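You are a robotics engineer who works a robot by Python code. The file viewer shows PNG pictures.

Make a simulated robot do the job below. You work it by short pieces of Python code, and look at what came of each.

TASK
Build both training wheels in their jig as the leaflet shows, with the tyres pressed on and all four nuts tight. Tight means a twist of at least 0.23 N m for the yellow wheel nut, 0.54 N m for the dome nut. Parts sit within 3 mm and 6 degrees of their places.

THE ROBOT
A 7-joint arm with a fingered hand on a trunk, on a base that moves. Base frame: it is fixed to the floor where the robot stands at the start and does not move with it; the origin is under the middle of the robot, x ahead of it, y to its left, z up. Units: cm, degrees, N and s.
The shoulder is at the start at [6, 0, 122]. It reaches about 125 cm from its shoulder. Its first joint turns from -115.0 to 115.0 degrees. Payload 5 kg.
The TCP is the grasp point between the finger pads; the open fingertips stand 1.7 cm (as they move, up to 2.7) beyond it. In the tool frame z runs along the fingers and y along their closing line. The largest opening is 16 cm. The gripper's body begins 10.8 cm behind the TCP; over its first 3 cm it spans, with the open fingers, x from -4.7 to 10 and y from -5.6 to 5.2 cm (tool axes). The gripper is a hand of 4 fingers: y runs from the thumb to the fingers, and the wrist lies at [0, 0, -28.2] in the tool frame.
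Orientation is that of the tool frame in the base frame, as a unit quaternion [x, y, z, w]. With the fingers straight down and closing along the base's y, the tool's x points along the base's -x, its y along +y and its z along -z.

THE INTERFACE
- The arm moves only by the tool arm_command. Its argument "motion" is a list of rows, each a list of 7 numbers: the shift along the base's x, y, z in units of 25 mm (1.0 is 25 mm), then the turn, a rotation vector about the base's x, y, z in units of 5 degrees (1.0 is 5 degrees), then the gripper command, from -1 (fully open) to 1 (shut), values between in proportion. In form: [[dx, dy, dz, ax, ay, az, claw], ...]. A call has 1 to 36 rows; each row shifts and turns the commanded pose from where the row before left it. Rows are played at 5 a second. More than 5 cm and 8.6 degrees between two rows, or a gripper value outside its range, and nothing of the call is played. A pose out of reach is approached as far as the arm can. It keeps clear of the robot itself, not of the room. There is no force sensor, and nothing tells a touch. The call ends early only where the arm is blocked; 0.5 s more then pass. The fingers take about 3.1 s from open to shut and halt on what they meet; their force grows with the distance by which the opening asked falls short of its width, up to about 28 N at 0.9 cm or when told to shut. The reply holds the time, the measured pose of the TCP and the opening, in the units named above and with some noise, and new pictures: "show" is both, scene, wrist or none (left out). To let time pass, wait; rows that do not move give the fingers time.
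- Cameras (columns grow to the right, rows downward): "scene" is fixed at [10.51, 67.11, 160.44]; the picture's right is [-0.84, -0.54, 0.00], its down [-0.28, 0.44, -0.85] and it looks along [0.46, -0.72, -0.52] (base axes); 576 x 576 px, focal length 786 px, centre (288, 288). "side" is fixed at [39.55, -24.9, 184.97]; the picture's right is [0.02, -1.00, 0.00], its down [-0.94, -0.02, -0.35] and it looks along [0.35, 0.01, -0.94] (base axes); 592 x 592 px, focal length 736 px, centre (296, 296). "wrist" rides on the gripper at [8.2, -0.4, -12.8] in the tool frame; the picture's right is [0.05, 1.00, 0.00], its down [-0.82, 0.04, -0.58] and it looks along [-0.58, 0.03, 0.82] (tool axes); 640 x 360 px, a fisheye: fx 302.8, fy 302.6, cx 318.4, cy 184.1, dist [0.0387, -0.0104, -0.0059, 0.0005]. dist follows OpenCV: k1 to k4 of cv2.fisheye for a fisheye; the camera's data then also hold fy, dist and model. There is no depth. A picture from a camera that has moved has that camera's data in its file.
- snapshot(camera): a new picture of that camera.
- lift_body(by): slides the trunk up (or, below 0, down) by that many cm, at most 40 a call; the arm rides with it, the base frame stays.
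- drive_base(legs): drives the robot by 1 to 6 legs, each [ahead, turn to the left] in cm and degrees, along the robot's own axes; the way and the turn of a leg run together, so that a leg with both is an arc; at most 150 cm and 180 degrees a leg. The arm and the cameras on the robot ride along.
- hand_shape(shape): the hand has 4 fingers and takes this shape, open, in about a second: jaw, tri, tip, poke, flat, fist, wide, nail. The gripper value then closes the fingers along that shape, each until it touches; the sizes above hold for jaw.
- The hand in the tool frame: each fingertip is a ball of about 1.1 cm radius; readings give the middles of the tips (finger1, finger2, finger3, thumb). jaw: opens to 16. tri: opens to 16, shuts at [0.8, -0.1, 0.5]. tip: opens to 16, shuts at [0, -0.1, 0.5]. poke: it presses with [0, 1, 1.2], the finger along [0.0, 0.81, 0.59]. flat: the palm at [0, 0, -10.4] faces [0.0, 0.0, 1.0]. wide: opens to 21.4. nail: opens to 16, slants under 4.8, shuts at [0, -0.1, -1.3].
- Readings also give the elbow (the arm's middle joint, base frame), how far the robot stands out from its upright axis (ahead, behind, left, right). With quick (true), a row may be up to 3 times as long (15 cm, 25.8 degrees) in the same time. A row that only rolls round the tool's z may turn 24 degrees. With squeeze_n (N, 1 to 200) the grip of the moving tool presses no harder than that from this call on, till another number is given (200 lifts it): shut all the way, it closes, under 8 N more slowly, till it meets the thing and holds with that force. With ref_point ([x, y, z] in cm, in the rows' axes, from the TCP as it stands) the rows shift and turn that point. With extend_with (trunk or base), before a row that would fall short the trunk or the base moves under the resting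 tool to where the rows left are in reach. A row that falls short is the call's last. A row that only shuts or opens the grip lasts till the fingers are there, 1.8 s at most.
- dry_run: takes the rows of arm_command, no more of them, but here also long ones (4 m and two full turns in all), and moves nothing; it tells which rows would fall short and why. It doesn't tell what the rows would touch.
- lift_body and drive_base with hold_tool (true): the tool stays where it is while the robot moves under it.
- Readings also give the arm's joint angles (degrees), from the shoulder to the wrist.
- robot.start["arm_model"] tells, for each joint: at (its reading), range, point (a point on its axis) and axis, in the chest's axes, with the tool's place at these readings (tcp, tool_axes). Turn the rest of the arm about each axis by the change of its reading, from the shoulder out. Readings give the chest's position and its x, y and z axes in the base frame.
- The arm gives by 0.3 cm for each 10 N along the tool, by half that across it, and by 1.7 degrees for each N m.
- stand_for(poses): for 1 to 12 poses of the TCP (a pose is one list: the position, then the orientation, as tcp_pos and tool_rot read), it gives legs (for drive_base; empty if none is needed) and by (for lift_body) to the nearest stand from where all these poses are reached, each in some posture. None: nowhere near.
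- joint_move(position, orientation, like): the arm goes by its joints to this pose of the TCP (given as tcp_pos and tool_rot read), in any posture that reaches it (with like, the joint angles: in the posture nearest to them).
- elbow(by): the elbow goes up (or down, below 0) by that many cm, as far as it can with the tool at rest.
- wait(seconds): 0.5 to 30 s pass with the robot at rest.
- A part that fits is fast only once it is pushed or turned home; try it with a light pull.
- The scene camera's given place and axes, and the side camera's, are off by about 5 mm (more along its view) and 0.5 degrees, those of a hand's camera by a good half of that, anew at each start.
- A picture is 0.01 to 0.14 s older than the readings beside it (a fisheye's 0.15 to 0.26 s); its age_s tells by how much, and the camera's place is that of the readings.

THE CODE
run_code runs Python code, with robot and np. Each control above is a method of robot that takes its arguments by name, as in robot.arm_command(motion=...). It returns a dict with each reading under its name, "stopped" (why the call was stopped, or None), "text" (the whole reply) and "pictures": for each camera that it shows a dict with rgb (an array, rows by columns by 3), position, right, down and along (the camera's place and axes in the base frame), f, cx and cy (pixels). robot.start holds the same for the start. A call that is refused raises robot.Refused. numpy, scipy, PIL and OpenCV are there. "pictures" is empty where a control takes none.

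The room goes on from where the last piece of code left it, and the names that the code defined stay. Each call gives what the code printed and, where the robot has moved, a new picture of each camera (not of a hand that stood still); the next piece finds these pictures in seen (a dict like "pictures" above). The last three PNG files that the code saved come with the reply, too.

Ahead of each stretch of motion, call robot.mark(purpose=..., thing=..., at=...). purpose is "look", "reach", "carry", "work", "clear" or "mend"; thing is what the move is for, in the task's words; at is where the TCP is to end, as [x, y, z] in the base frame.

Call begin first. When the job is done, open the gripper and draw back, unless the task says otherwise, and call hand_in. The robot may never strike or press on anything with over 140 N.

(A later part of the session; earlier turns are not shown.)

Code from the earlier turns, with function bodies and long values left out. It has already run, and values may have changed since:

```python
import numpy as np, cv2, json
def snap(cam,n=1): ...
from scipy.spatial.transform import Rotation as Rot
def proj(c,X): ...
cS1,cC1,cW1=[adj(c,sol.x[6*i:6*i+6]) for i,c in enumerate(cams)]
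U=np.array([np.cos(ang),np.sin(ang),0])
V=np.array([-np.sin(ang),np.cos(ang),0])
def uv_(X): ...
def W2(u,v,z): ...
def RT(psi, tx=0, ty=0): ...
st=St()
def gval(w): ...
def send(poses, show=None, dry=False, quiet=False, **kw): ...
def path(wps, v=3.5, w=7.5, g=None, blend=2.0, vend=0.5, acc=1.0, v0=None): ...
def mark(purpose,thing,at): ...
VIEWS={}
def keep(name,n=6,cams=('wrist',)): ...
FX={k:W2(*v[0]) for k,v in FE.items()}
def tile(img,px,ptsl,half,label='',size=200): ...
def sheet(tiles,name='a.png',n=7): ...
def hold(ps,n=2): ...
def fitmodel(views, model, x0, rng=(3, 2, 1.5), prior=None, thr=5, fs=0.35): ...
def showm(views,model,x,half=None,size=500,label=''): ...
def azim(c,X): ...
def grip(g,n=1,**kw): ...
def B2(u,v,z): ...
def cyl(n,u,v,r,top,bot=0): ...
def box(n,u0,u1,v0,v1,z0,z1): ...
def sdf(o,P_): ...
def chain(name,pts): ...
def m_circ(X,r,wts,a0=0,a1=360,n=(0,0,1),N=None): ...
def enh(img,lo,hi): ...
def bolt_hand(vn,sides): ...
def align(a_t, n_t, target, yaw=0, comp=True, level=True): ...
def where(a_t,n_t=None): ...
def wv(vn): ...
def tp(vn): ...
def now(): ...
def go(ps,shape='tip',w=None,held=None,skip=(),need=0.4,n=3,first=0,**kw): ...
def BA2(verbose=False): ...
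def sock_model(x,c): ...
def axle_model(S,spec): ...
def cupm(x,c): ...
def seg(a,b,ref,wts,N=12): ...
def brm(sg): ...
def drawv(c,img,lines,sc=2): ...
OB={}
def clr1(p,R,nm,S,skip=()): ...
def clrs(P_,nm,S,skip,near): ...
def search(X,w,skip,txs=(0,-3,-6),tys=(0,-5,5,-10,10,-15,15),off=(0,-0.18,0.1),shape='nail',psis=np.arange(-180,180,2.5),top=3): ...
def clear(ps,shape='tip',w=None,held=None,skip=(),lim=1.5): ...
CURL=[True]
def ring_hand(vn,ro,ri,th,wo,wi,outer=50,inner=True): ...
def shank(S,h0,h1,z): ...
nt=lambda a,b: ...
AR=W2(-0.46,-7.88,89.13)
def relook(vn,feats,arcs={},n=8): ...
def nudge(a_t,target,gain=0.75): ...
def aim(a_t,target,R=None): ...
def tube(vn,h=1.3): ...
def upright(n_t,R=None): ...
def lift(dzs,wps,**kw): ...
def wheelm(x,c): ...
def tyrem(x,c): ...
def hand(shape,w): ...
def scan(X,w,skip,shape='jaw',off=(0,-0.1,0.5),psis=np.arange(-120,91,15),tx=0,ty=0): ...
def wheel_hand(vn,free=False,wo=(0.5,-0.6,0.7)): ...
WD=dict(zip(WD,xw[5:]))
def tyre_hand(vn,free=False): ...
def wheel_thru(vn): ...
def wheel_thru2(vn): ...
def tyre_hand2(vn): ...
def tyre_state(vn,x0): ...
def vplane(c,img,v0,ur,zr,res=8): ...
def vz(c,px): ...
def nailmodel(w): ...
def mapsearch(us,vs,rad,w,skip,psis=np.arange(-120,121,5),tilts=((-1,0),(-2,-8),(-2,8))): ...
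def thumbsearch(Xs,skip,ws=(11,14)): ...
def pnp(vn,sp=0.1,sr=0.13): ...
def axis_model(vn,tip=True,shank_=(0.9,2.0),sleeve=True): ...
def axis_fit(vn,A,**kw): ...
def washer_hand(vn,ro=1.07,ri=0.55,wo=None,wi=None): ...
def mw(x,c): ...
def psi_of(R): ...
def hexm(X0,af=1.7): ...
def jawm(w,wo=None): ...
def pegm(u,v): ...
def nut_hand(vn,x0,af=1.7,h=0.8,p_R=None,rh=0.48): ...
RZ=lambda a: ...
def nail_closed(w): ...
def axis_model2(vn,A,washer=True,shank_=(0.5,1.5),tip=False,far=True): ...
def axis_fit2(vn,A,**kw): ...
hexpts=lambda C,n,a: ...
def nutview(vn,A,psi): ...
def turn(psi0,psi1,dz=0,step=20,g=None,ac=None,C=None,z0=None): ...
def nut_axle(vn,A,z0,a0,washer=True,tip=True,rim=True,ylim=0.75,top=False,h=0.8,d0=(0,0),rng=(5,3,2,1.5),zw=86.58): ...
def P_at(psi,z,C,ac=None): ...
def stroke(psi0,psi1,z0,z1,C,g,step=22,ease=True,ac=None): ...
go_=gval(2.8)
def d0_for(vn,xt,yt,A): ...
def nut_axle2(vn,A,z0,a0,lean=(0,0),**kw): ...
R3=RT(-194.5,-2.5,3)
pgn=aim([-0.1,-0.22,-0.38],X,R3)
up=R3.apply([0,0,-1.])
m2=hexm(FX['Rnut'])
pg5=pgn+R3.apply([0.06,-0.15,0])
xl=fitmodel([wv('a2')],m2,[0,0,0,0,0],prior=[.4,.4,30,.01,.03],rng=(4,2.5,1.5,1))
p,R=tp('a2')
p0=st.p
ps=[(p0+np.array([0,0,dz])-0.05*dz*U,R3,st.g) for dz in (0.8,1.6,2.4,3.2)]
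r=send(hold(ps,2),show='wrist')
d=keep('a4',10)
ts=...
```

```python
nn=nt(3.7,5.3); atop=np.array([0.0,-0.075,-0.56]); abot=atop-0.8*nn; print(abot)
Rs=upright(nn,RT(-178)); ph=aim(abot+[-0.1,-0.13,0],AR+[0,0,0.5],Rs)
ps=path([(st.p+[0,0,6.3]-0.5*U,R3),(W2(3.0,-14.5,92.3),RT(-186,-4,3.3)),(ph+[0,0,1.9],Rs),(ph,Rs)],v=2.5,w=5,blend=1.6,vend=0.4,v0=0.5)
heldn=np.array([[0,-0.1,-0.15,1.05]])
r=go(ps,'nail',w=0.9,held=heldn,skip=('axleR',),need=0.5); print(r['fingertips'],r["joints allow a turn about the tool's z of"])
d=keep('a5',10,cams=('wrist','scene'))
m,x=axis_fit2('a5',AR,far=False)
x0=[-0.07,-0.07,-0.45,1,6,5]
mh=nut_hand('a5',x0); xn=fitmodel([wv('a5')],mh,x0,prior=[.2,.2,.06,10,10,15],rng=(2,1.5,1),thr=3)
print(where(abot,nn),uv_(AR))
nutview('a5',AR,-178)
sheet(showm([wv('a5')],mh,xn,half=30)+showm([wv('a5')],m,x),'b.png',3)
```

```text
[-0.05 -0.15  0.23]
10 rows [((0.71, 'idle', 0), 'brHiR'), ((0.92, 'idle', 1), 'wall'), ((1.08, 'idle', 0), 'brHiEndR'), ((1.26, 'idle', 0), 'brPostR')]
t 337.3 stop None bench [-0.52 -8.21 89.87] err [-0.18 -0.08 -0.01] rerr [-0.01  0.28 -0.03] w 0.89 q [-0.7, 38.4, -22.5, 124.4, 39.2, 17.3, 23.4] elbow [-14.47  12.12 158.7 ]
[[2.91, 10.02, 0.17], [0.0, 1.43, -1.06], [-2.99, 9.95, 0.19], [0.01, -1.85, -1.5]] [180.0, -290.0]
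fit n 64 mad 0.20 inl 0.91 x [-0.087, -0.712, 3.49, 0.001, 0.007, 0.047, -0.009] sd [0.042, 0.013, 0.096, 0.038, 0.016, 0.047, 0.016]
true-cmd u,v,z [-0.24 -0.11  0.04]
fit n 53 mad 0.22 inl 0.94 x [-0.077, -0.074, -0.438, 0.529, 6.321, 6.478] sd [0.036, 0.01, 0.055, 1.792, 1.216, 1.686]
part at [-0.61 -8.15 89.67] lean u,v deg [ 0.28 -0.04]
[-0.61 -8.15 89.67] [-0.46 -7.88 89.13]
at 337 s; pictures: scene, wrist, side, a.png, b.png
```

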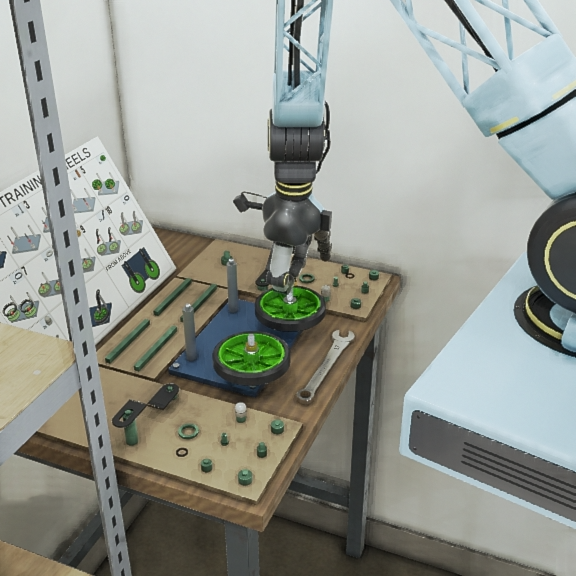

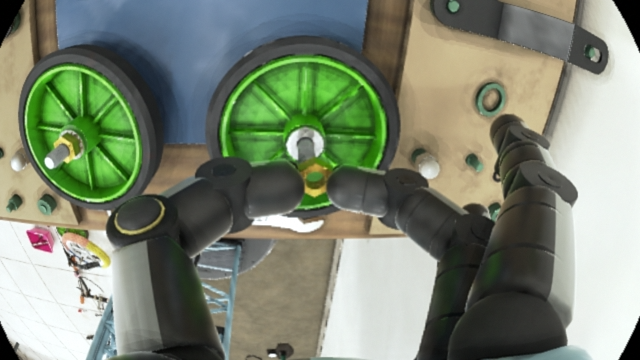

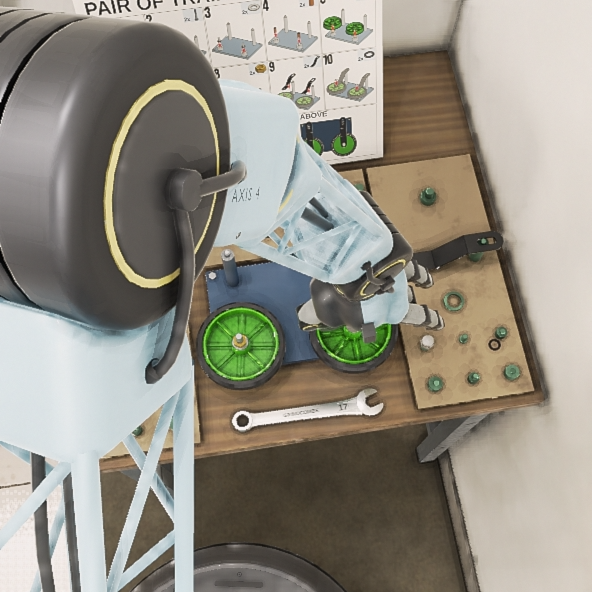

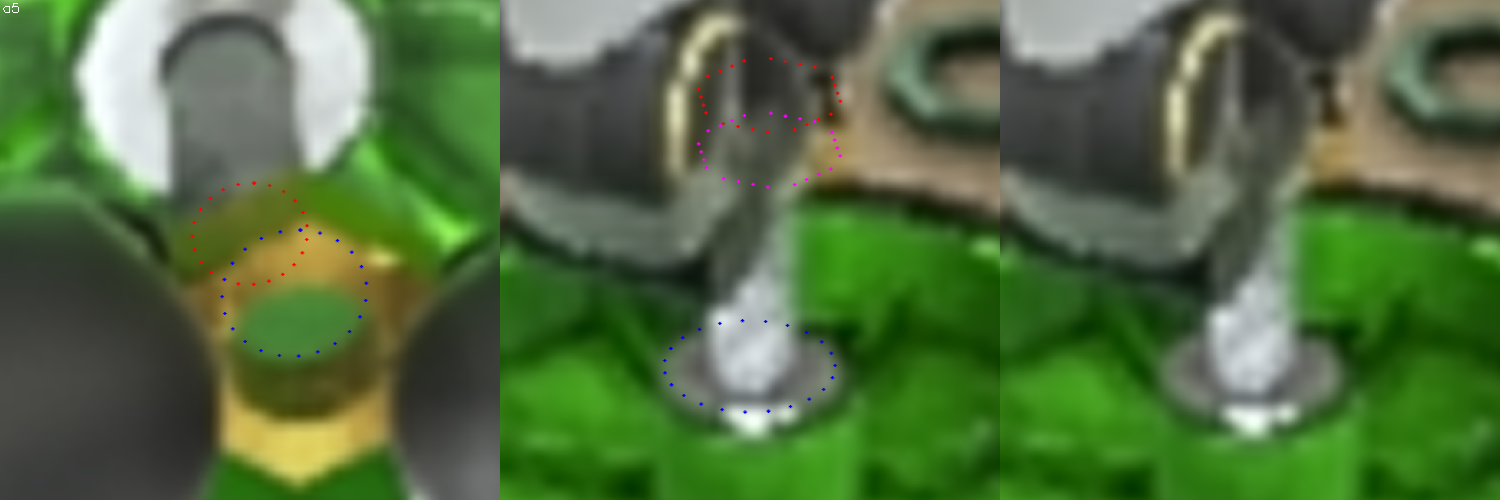

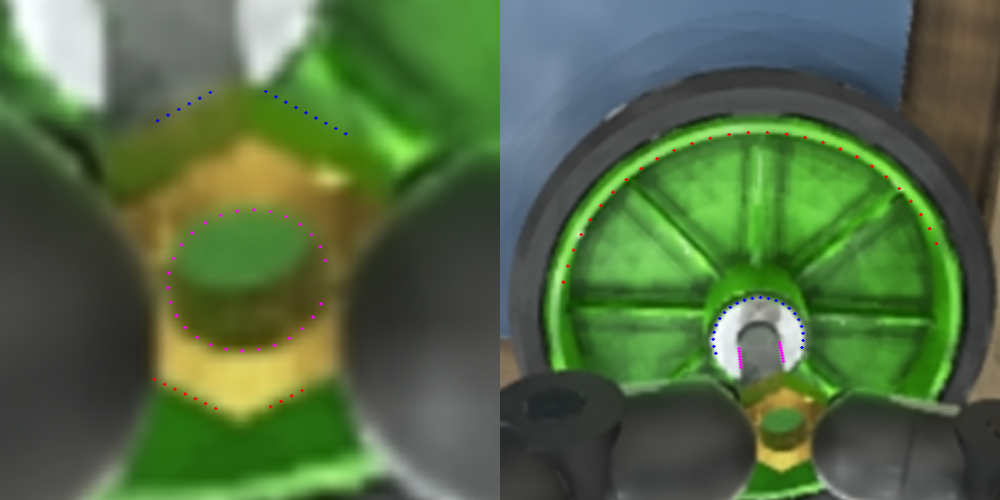

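```python
dlt=0.12*U+0.27*V+np.array([0,0,-0.3])
r=send(hold([(st.p+dlt,st.R,st.g)],2),show='wrist')
d=keep('a6',10,cams=('wrist','scene'))
m,x=axis_fit2('a6',AR,far=False,shank_=(0.5,1.3))
print(where(abot,nn),uv_(AR))
nutview('a6',AR,-178)
```

```text
t 338.0 stop None bench [-0.46 -7.94 89.49] err [-0.23 -0.08 -0.09] rerr [-0.15  0.32 -0.04] w 0.79 q [-0.8, 38.6, -22.1, 124.4, 39.4, 17.0, 23.5] elbow [-14.4   11.71 158.36]
fit n 63 mad 0.23 inl 0.83 x [-0.208, -0.383, 3.141, 0.003, 0.0, 0.057, -0.014] sd [0.041, 0.019, 0.063, 0.038, 0.02, 0.044, 0.024]
true-cmd u,v,z [-0.22 -0.07 -0.03]
part at [-0.47 -7.84 89.3 ] lean u,v deg [0.34 0.09]
[-0.47 -7.84 89.3 ] [-0.46 -7.88 89.13]
at 338 s; pictures: scene, wrist, side, a.png
```

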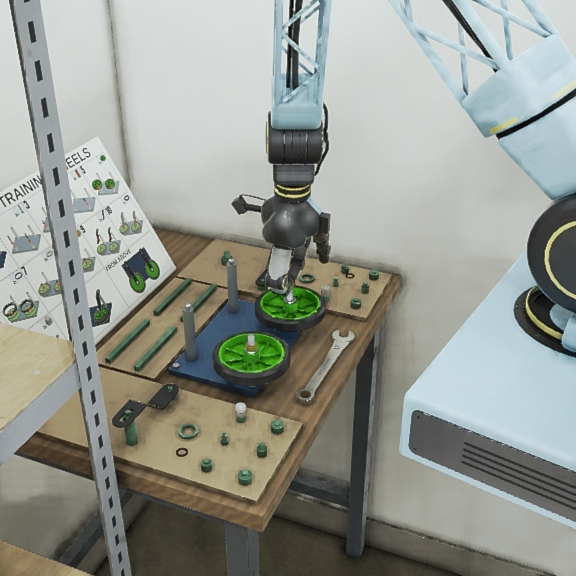

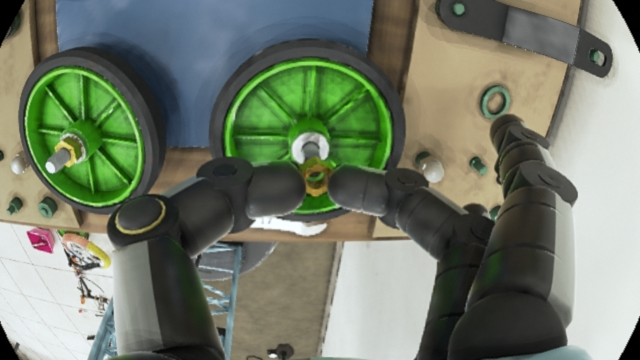

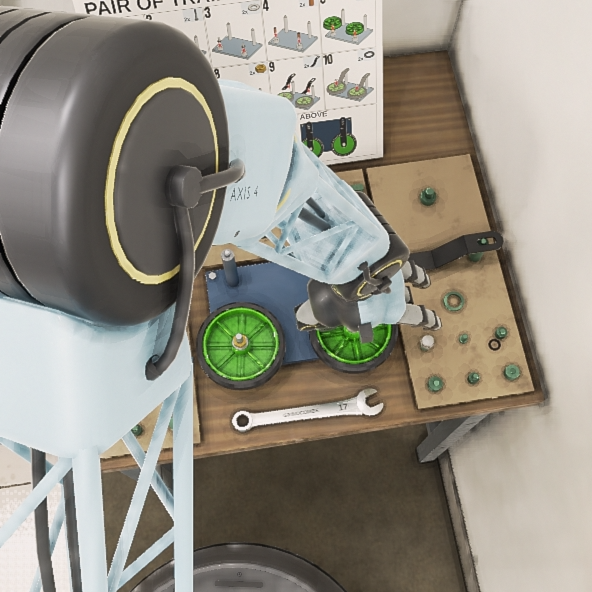

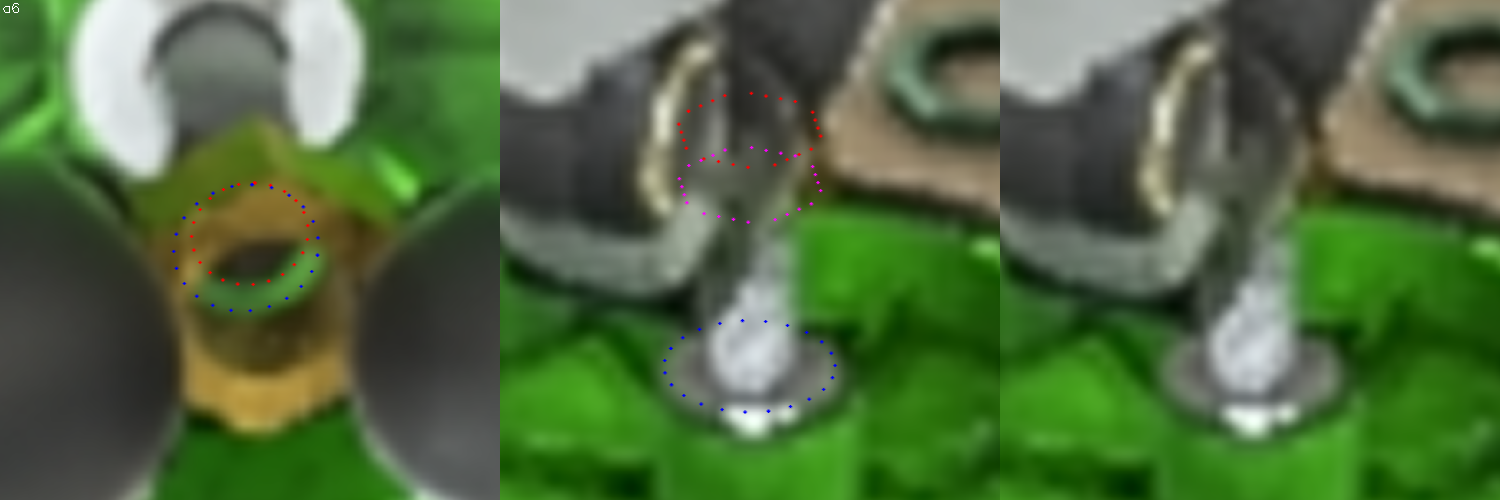

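```python
p0=st.p-0.02*U
r=send(hold([(p0+[0,0,-dz],st.R,st.g) for dz in (0.2,0.45,0.75)],2),show='wrist'); print(r['fingertips'])
d=keep('a7',10,cams=('wrist','scene'))
mh=nut_hand('a7',x0); xn=fitmodel([wv('a7')],mh,x0,prior=[.2,.2,.06,10,10,15],rng=(2,1.5,1),thr=3)
sheet([tile(wv(v)[1],np.array([316,175]),[],32,v,size=600) for v in ('a6','a7')],'a.png')
```

```text
t 339.3 stop None bench [-0.4  -7.94 88.68] err [-0.16 -0.07 -0.15] rerr [-0.12  0.18 -0.  ] w 0.79 q [0.1, 39.4, -21.1, 124.3, 40.0, 16.1, 23.0] elbow [-13.9   11.66 157.82]
[[2.91, 10.02, 0.17], [-0.04, 1.55, -1.01], [-2.99, 9.95, 0.19], [0.04, -1.8, -1.34]]
fit n 46 mad 0.28 inl 0.89 x [-0.038, 0.012, -0.427, -1.417, 8.76, 7.709] sd [0.05, 0.017, 0.077, 2.533, 1.265, 2.52]
at 339 s; pictures: scene, wrist, side, a.png
```

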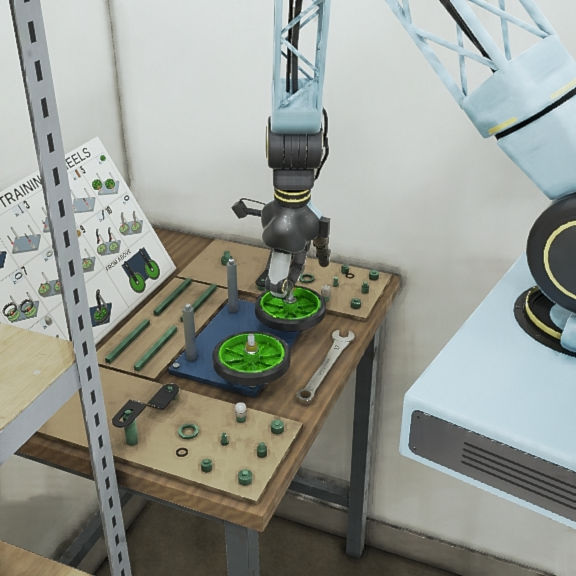

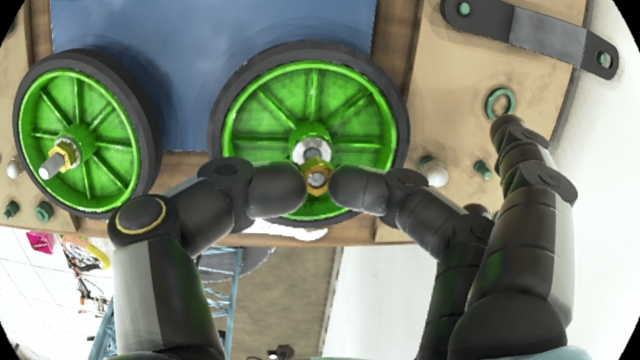

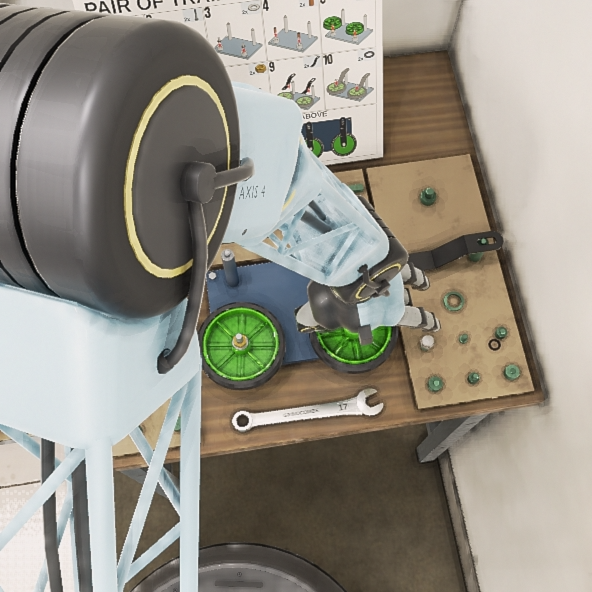

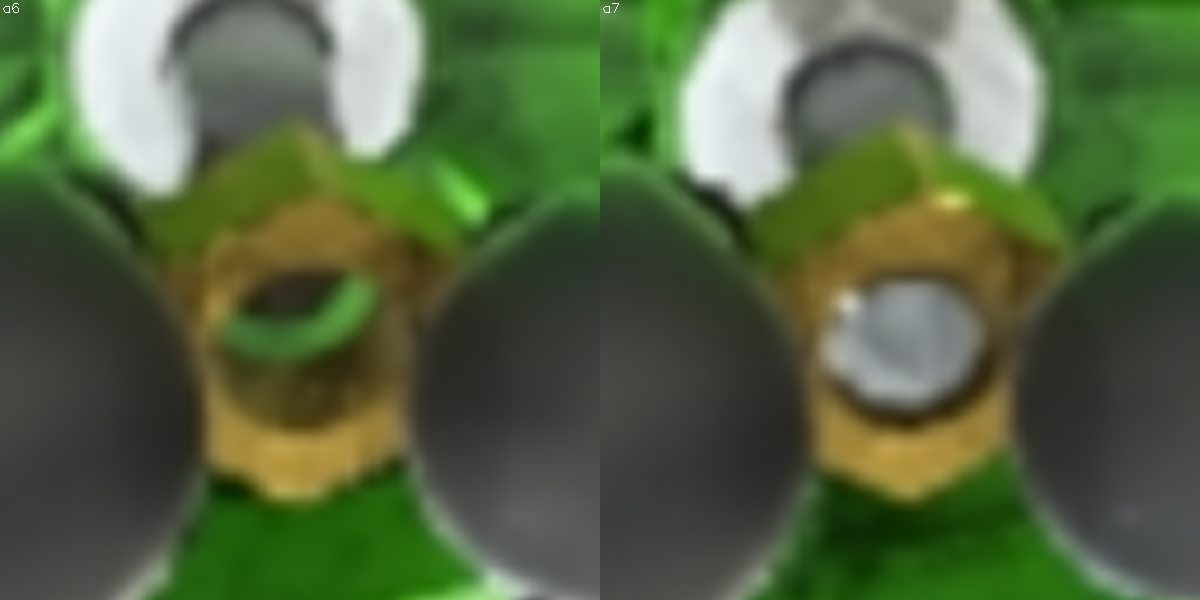

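```python
ac=np.array([-0.02,-0.08,-0.15]); C0=st.p+st.R.apply(ac)-0.04*V; Ra=st.R; Rb=RT(-178)
ps=[]
for f,dz in ((0.3,0.15),(0.7,0.45),(1.0,0.85),(1.0,1.25),(1.0,1.5)):
    R=Rot.from_rotvec((Rb*Ra.inv()).as_rotvec()*f)*Ra; ps.append((C0-[0,0,dz]-R.apply(ac),R,st.g))
r=go(ps,'nail',w=1.2,skip=('axleR','hubR'),need=0.3,n=1); print(r['fingertips'])
CR=AR.copy()
g=gval(3.2); p0=st.p; p1,R1=P_at(-178,88.5,CR)
r=send([(p0,st.R,g),(p0+(p1-p0)*0.4,R1,g),(p1,R1,g)],quiet=True,squeeze_n=200)
r=robot.hand_shape(shape='jaw'); st.last=r; st.g=-1
d=keep('a8',10,cams=('wrist','scene'))
m,x=nut_axle('a8',AR,87.1,-178,d0=d0_for('a8',0,-0.05,AR),ylim=1.1,top=True)
ts=[tile(wv('a8')[1],np.array([316,165]),[proj(wv('a8')[0],a[0]) for a in m(x,0)],32,size=500),tile(d['scene']['rgb'],proj(cC1,AR)+[0,10],[],16,size=500)]
sheet(ts,'a.png')
```

```text
5 rows [((1.32, 'f2', 4), 'asmR')]
t 340.7 stop None bench [-0.22 -7.87 87.33] err [0.01 0.06 0.01] rerr [ 0.1  -0.19 -0.13] w 0.87 q [1.2, 42.4, -21.9, 120.2, 38.4, 24.1, 23.9] elbow [-12.65  10.55 156.08]
[[2.91, 10.02, 0.17], [0.06, 1.55, -1.05], [-2.99, 9.95, 0.19], [0.04, -1.8, -1.34]]
fit n 83 mad 0.13 inl 0.98 x [0.05, 0.138, -0.005, 87.021, -177.916, -0.461, 0.039, 0.053, -0.01, 0.083, 0.001] sd [0.034, 0.017, 0.051, 0.029, 1.874, 0.797, 0.414, 0.03, 0.021, 0.027, 0.03]
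nut bottom 87.02 corner -177.9 lean [-0.5  0. ] axle in tool [ 0.04 -0.14] tcp z over hub 2.12
at 344 s; pictures: scene, wrist, side, a.png
```

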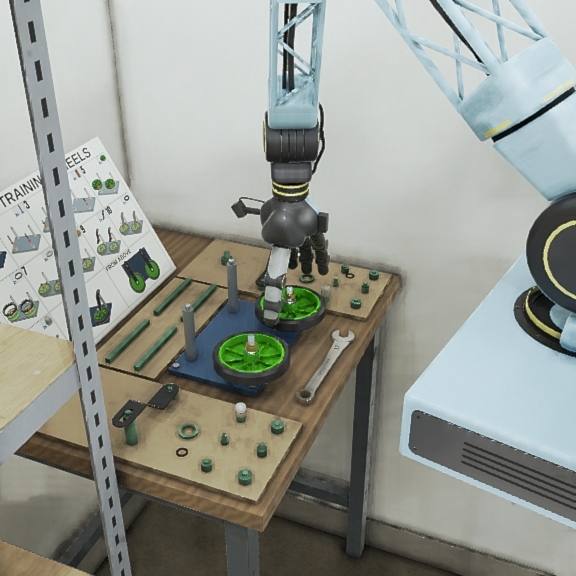

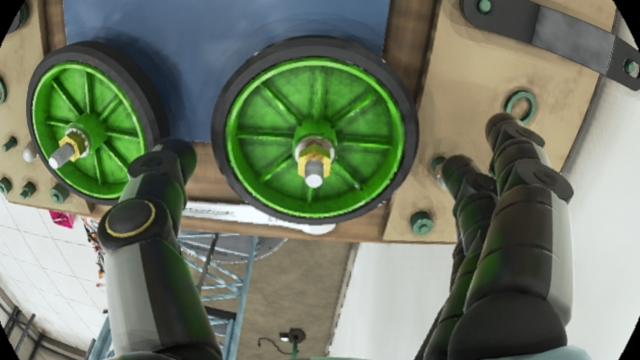

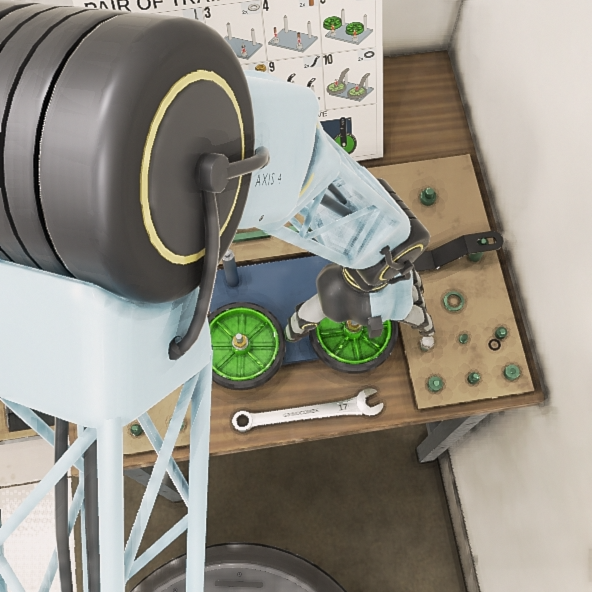

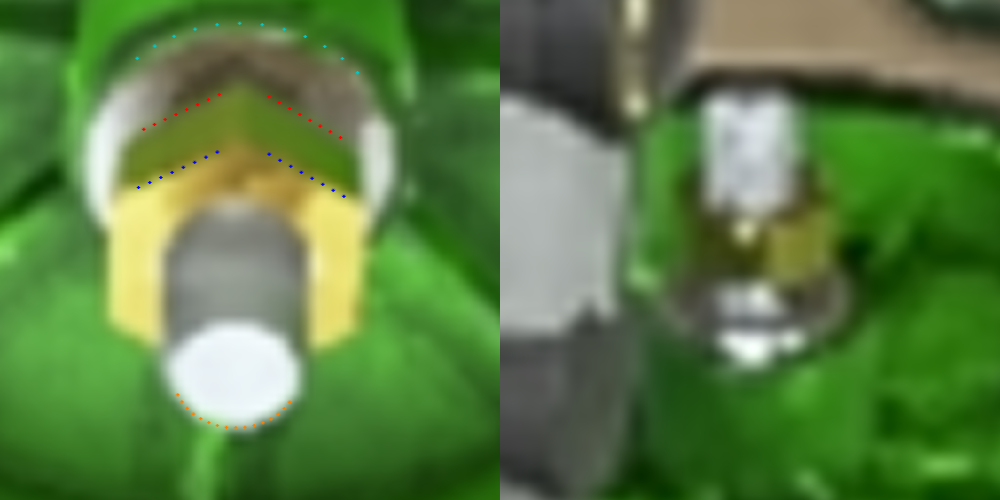

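```python
mark('work','yellow wheel nut',P_at(0,87.9,CR)[0])
psis=[-173,-163,-148,-130,-110,-89,-68,-47,-26,-5,16,36,52,60,62]
ps=[P_at(a,88.5-0.35*i/14,CR)+(go_,) for i,a in enumerate(psis)]
print(min(clr1(p,R,*jawm(max(2.8,16-0.9*i)),('axleR','hubR','asmR'))[0] for i,(p,R,_) in enumerate(ps)))
g=gval(1.15)
ps+=[ps[-1],(ps[-1][0],ps[-1][1],g),(ps[-1][0],ps[-1][1],g)]
print(send(ps,dry=True)[:25])
r=send(ps); print(r['fingertips'])
ps=stroke(62,-338,88.15,88.02,CR,g)
t=send(ps,dry=True); assert t.startswith('every'),t
r=send(hold(ps,1),show='wrist'); print(r['fingertips'],r["joints allow a turn about the tool's z of"])
d=keep('a9',10,cams=('wrist','scene'))
m,x=nut_axle2('a9',AR,86.87,-331,ylim=0.7,top=True,rim=False)
ts=[tile(wv('a9')[1],np.array([318,165]),[proj(wv('a9')[0],a[0]) for a in m(x,0)],32,size=500),tile(wv('a9')[1],np.array([318,165]),[],32,size=500),tile(d['scene']['rgb'],proj(cC1,AR)+[0,10],[],16,size=500)]
sheet(ts,'a.png')
```

```text
(0.56, 'postR', 'f13')
every row is in reach
fin
t 348.7 stop None bench [-0.62 -8.11 88.08] err [-0.02 -0.13 -0.07] rerr [-0.29  0.21 -0.09] w 1.35 q [44.4, 43.9, 30.0, 120.3, -47.8, 28.4, -140.1] elbow [-24.59  -9.74 155.49]
[[3.01, 1.06, 0.41], [0.0, 1.92, 0.69], [-3.03, 1.16, 0.42], [-0.04, -1.64, 0.25]]
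t 353.4 stop None bench [-0.57 -7.92 87.85] err [ 0.04 -0.03 -0.17] rerr [ 0.06 -0.17  0.05] w 1.26 q [-22.5, 55.5, -52.7, 120.7, 70.6, 44.1, 159.4] elbow [ -5.56  25.01 148.18]
[[3.01, 1.39, 0.5], [-0.02, 1.75, 0.55], [-2.98, 1.32, 0.62], [-0.03, -1.99, 0.42]] [10.0, -360.0]
fit n 58 mad 0.15 inl 0.88 x [-0.058, 0.054, -0.064, 86.941, -329.988, -0.159, 1.305, -0.0, -0.0, -0.044, -0.02] sd [0.062, 0.038, 0.086, 0.047, 2.051, 0.803, 0.728, 0.027, 0.027, 0.032, 0.03]
nut bottom 86.94 corner -330.0 lean [-0.2  1.3] axle in tool [-0.09  0.07] tcp z over hub 1.54
at 353 s; pictures: scene, wrist, side, a.png
```

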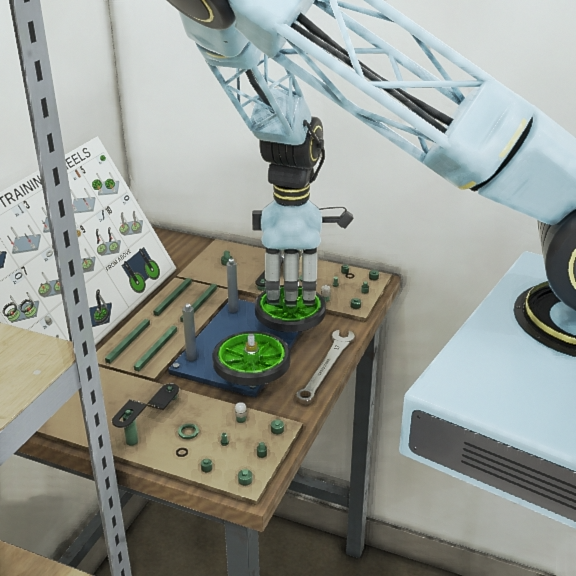

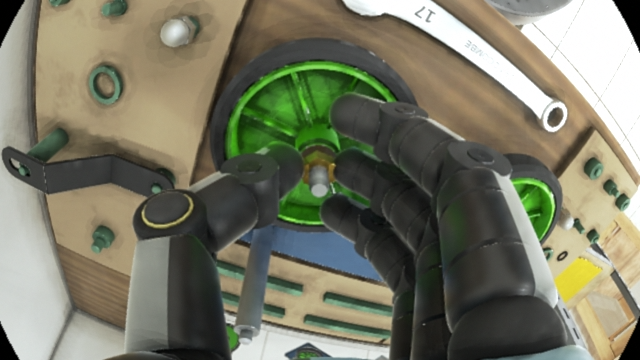

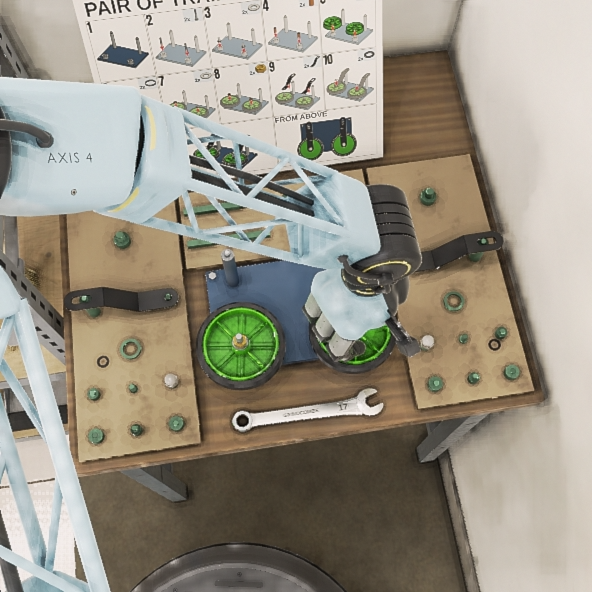

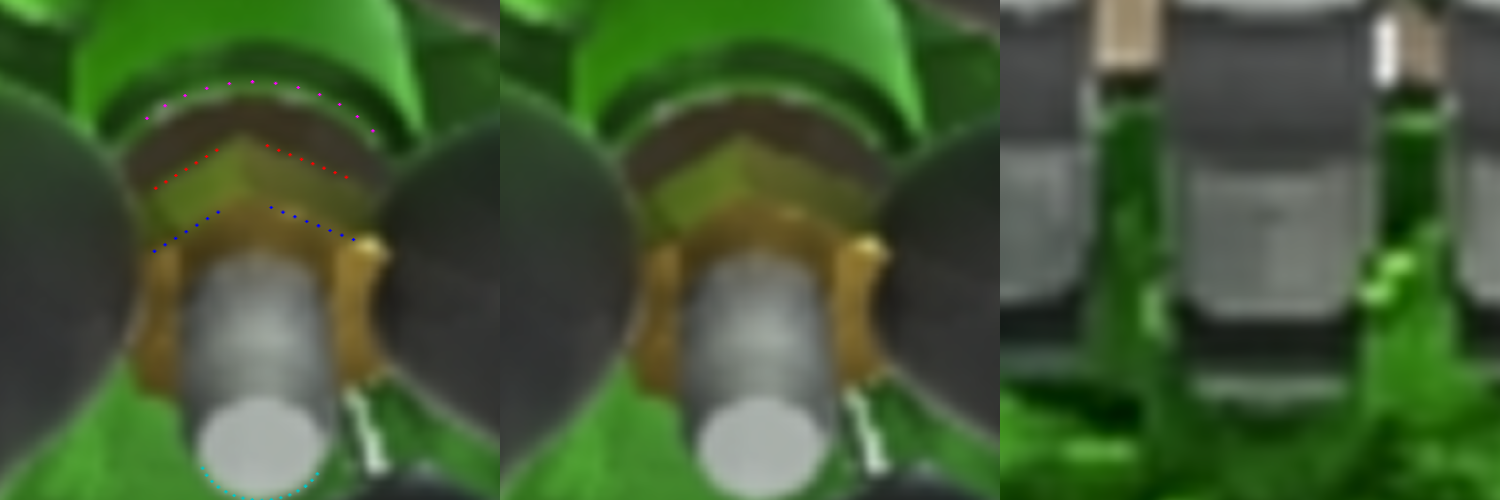

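```python
ps=[(st.p,st.R,go_)]+stroke(-338,90,88.02,88.02,CR,go_,step=23)
t=send(ps,dry=True); assert t.startswith('every'),t
r=send(ps)
ps=[(st.p,st.R,g)]*2+stroke(90,-310,88.02,87.93,CR,g)
r=send(hold(ps,2),show='wrist'); print(r['fingertips'])
d=keep('a10',10,cams=('wrist','scene'))
m,x=nut_axle2('a10',AR,86.75,-303,ylim=0.7,top=True,rim=False)
ts=[tile(wv('a10')[1],np.array([318,170]),[proj(wv('a10')[0],a[0]) for a in m(x,0)],35,size=500)]+[tile(wv(v)[1],np.array([318,170]),[],35,v,size=500) for v in('a10','z4')]
sheet(ts,'a.png')
```

```text
t 359.2 stop None bench [-0.55 -8.3  88.03] err [ 0.01 -0.28  0.01] rerr [-0.5   0.12  0.53] w 2.74 q [48.6, 45.8, 35.4, 120.4, -54.2, 31.4, -163.4] elbow [-26.12 -11.92 154.27]
t 365.1 stop None bench [-0.61 -7.98 87.86] err [-0.01 -0.03 -0.07] rerr [-0.02 -0.2   0.22] w 1.2 q [-19.7, 52.9, -48.8, 120.6, 67.4, 40.6, 133.1] elbow [ -6.15  22.96 149.85]
[[3.0, 1.69, 0.66], [-0.04, 1.76, 0.7], [-2.92, 1.49, 0.57], [0.02, -1.99, 0.35]]
fit n 57 mad 0.13 inl 0.93 x [-0.063, 0.089, -0.025, 86.787, -295.359, -0.188, 3.897, 0.0, 0.0, 0.006, -0.009] sd [0.037, 0.049, 0.078, 0.037, 2.121, 0.627, 0.839, 0.027, 0.027, 0.023, 0.029]
nut bottom 86.79 corner -295.4 lean [-0.2  3.9] axle in tool [-0.2   0.05] tcp z over hub 1.51
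at 365 s; pictures: scene, wrist, side, a.png
```

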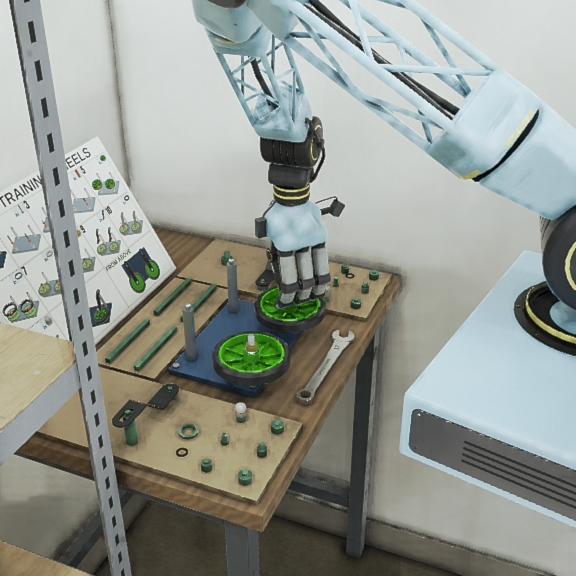

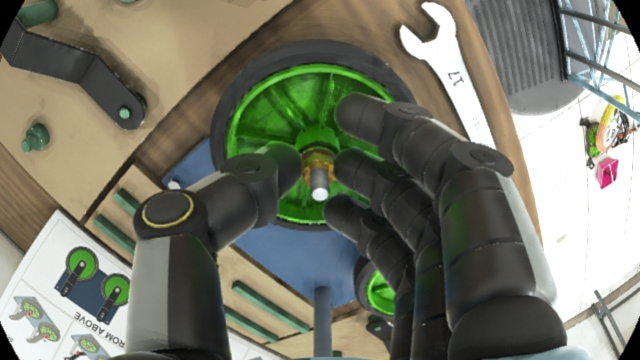

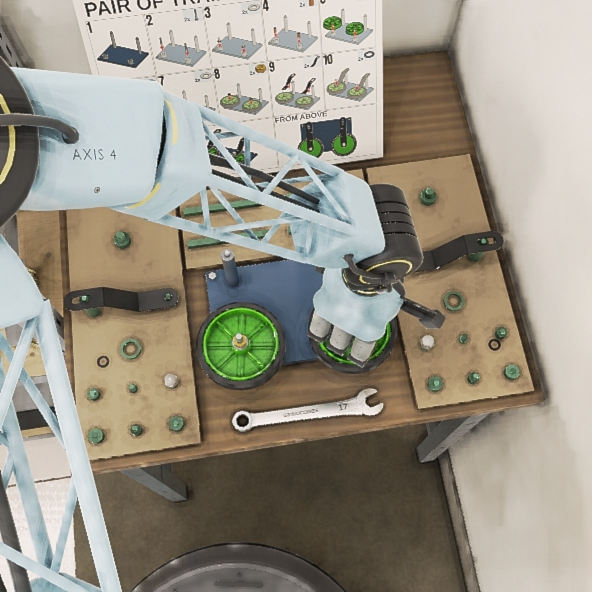

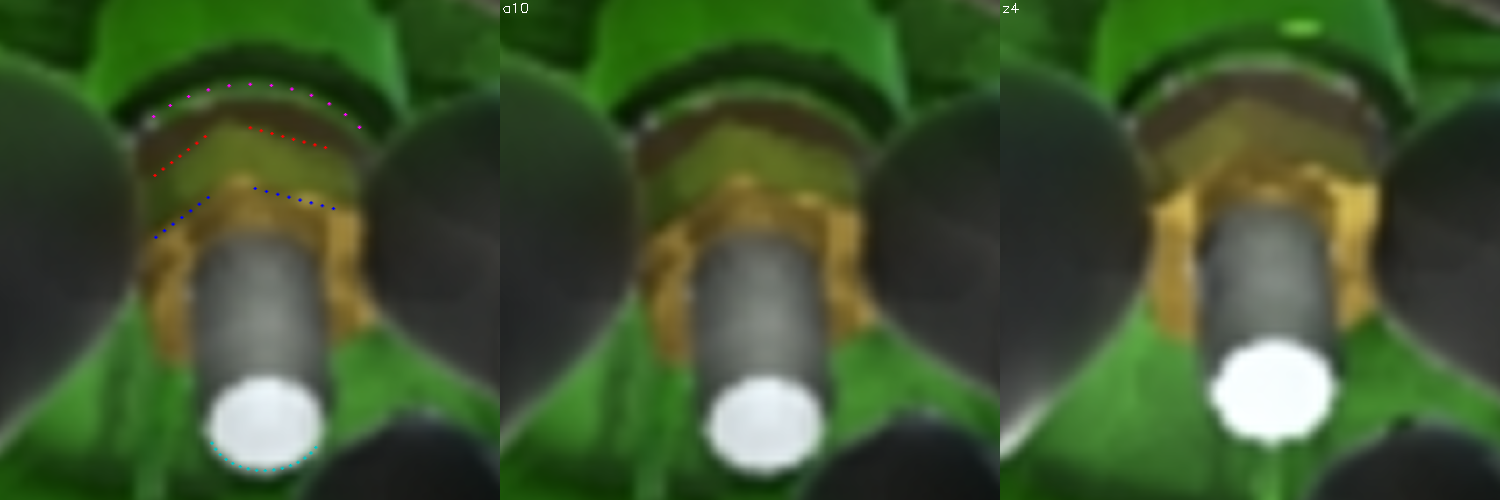

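```python
ps=[(st.p,st.R,go_)]+stroke(-310,64,87.93,87.95,CR,go_,step=23)
r=send(ps,quiet=True)
ps=[(st.p,st.R,g)]*2+stroke(64,-126,87.95,87.9,CR,g,step=20)
r=send(hold(ps,2),show='wrist'); print(r['fingertips'])
d=keep('a11',10,cams=('wrist','scene'))
m,x=nut_axle2('a11',AR,86.68,-120,ylim=0.7,top=True,rim=False)
ts=[tile(wv('a11')[1],np.array([318,170]),[proj(wv('a11')[0],a[0]) for a in m(x,0)],35,size=500)]+[tile(wv(v)[1],np.array([318,170]),[],35,v,size=500) for v in('a11','z7')]
sheet(ts,'a.png')
```

```text
t 374.9 stop None bench [-0.46 -7.87 87.87] err [-0.11 -0.1  -0.03] rerr [-0.13 -0.2  -0.22] w 1.13 q [9.5, 40.1, -11.8, 120.5, 21.6, 21.0, -13.3] elbow [-14.81   6.8  157.68]
[[3.04, 1.51, 0.63], [0.06, 1.57, 0.62], [-3.08, 1.62, 0.57], [-0.02, -1.83, 0.45]]
fit n 48 mad 0.12 inl 0.73 x [0.037, -0.302, -0.034, 86.63, -94.828, 1.394, 3.156, 0.0, -0.0, -0.235, -0.063] sd [0.044, 0.055, 0.081, 0.058, 2.038, 0.837, 0.763, 0.027, 0.027, 0.045, 0.032]
nut bottom 86.63 corner -94.8 lean [1.4 3.2] axle in tool [-0.24  0.25] tcp z over hub 1.50
at 376 s; pictures: scene, wrist, side, a.png
```

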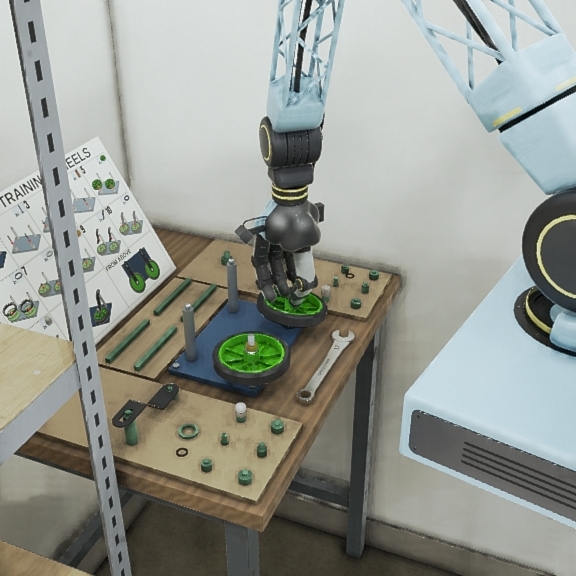

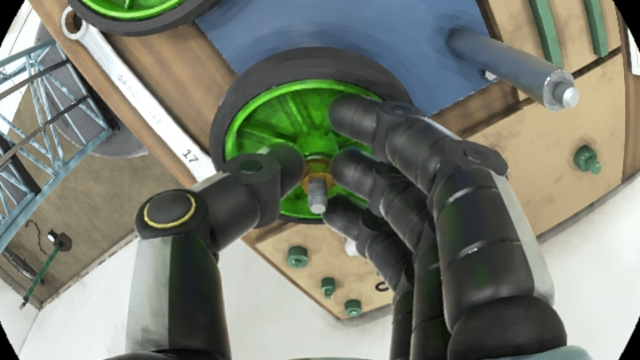

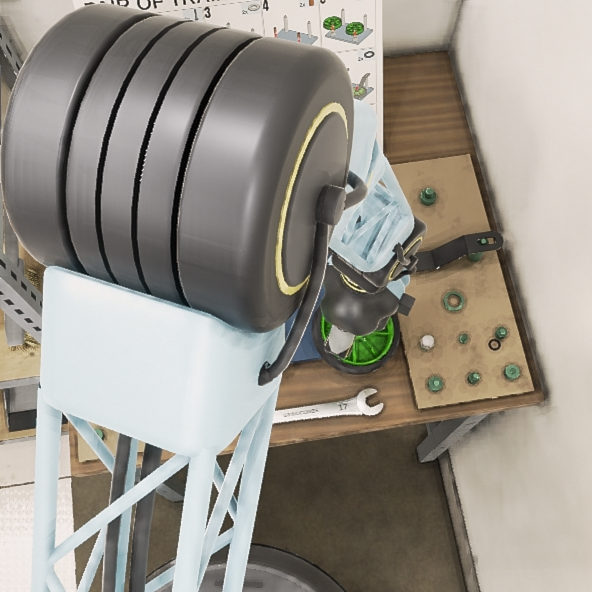

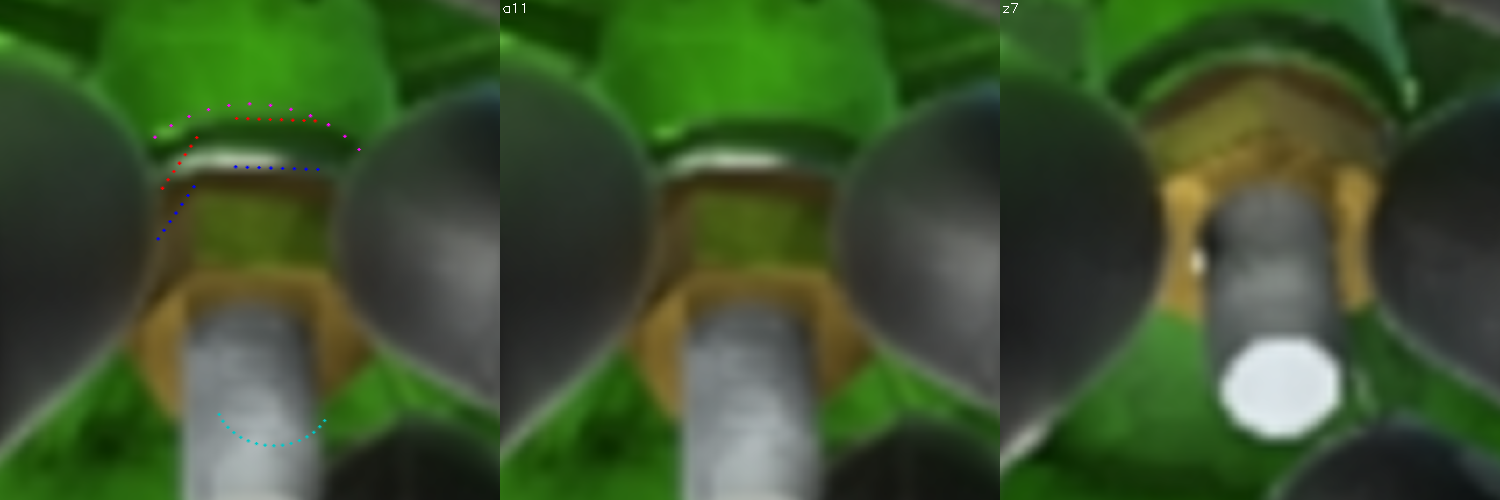

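```python
c,im=wv('a11'); sc=VIEWS['a11']['scene']['rgb']; sd=snap('side',8)['rgb']
def wm(x,c):
    n=np.array([0,0,1.])+np.tan(np.radians(x[3]))*U+np.tan(np.radians(x[4]))*V; n/=np.linalg.norm(n)
    C=AR*[1,1,0]+x[0]*U+x[1]*V+[0,0,86.38+x[2]]; az=azim(c,C)
    return [m_circ(C-n*WD['dt'],WD['ri'],(0,1,0),az-85,az+15,n,N=24),m_circ(C+n*2.75,0.39,(-1,0,-1),az+110,az+250,n,N=12),m_circ(C-n*WD['dt'],WD['rt']+0.06,(0,-1,0),az+190,az+215,n,N=8)]
p,R=tp('a11'); dirx=R.apply([-1,0,0]); print(dirx@U,dirx@V)
x0=[0.6*(dirx@U),0.6*(dirx@V),0.1,9*(dirx@U),9*(dirx@V)]
xx=fitmodel([(c,im)],wm,x0,prior=[.5,.5,.2,6,6],rng=(6,4,2,1.5))
ts=showm([(c,im)],wm,xx,size=500)+[tile(sc,proj(cC1,AR)+[0,18],[],42,size=500),tile(VIEWS['z10']['scene']['rgb'],proj(cC1,AR)+[0,18],[],42,size=500)]
sheet(ts,'a.png')
print(OB['sockR'])
```

```text
-0.5886131679898106 -0.808414183784709
fit n 24 mad 0.11 inl 0.92 x [-0.291, -0.169, 0.243, -5.395, -16.243] sd [0.123, 0.062, 0.03, 3.047, 1.385]
('c', array([-0.48, -7.88, 83.16]), 1.75, np.float64(0.0))
at 376 s; pictures: a.png
```

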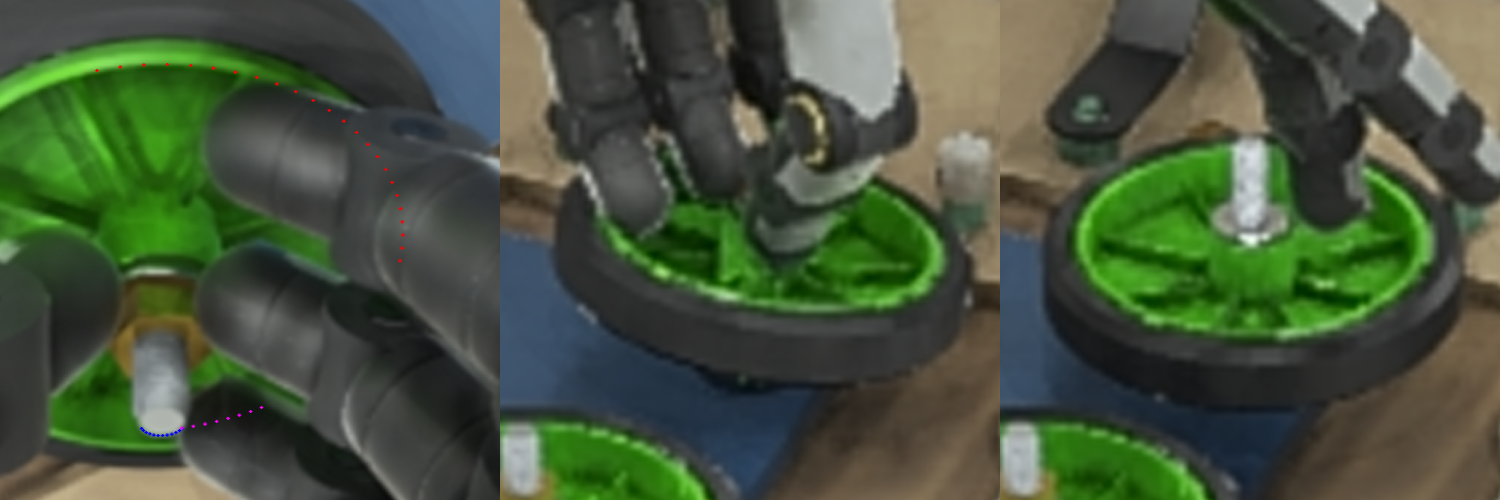

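```python
mark('mend','right wheel and axle',st.p)
p0=st.p; dx=st.R.apply([1,0,0])
ps=[(p0+dx*0.04*i,st.R,gval(w)) for i,w in enumerate((1.5,1.85,2.2,2.55,2.9,3.3))]
r=send(hold(ps,3),show='wrist'); print(r['fingertips'])
d=keep('a12',10,cams=('wrist','scene'))
c,im=wv('a12'); sc=d['scene']['rgb']
xx=fitmodel([(c,im)],wm,[0,0,0,0,0],prior=[.5,.5,.2,6,6],rng=(6,4,2,1.5))
ts=showm([(c,im)],wm,xx,size=500)+[tile(sc,proj(cC1,AR)+[0,18],[],42,size=500),tile(VIEWS['z10']['scene']['rgb'],proj(cC1,AR)+[0,18],[],42,size=500)]
sheet(ts,'a.png')
```

```text
t 378.5 stop None bench [-0.23 -7.66 87.93] err [-0.   -0.03  0.03] rerr [-0.16 -0.22  0.03] w 3.3 q [9.1, 40.1, -11.9, 120.5, 21.5, 21.1, -13.1] elbow [-15.04   6.78 157.49]
[[3.04, 2.73, 0.66], [-0.01, 2.72, 0.56], [-3.05, 2.77, 0.56], [-0.04, -2.9, 0.42]]
fit n 31 mad 0.10 inl 0.97 x [0.222, 0.114, 0.049, -0.624, -0.078] sd [0.013, 0.021, 0.026, 0.451, 0.247]
at 379 s; pictures: scene, wrist, side, a.png
```

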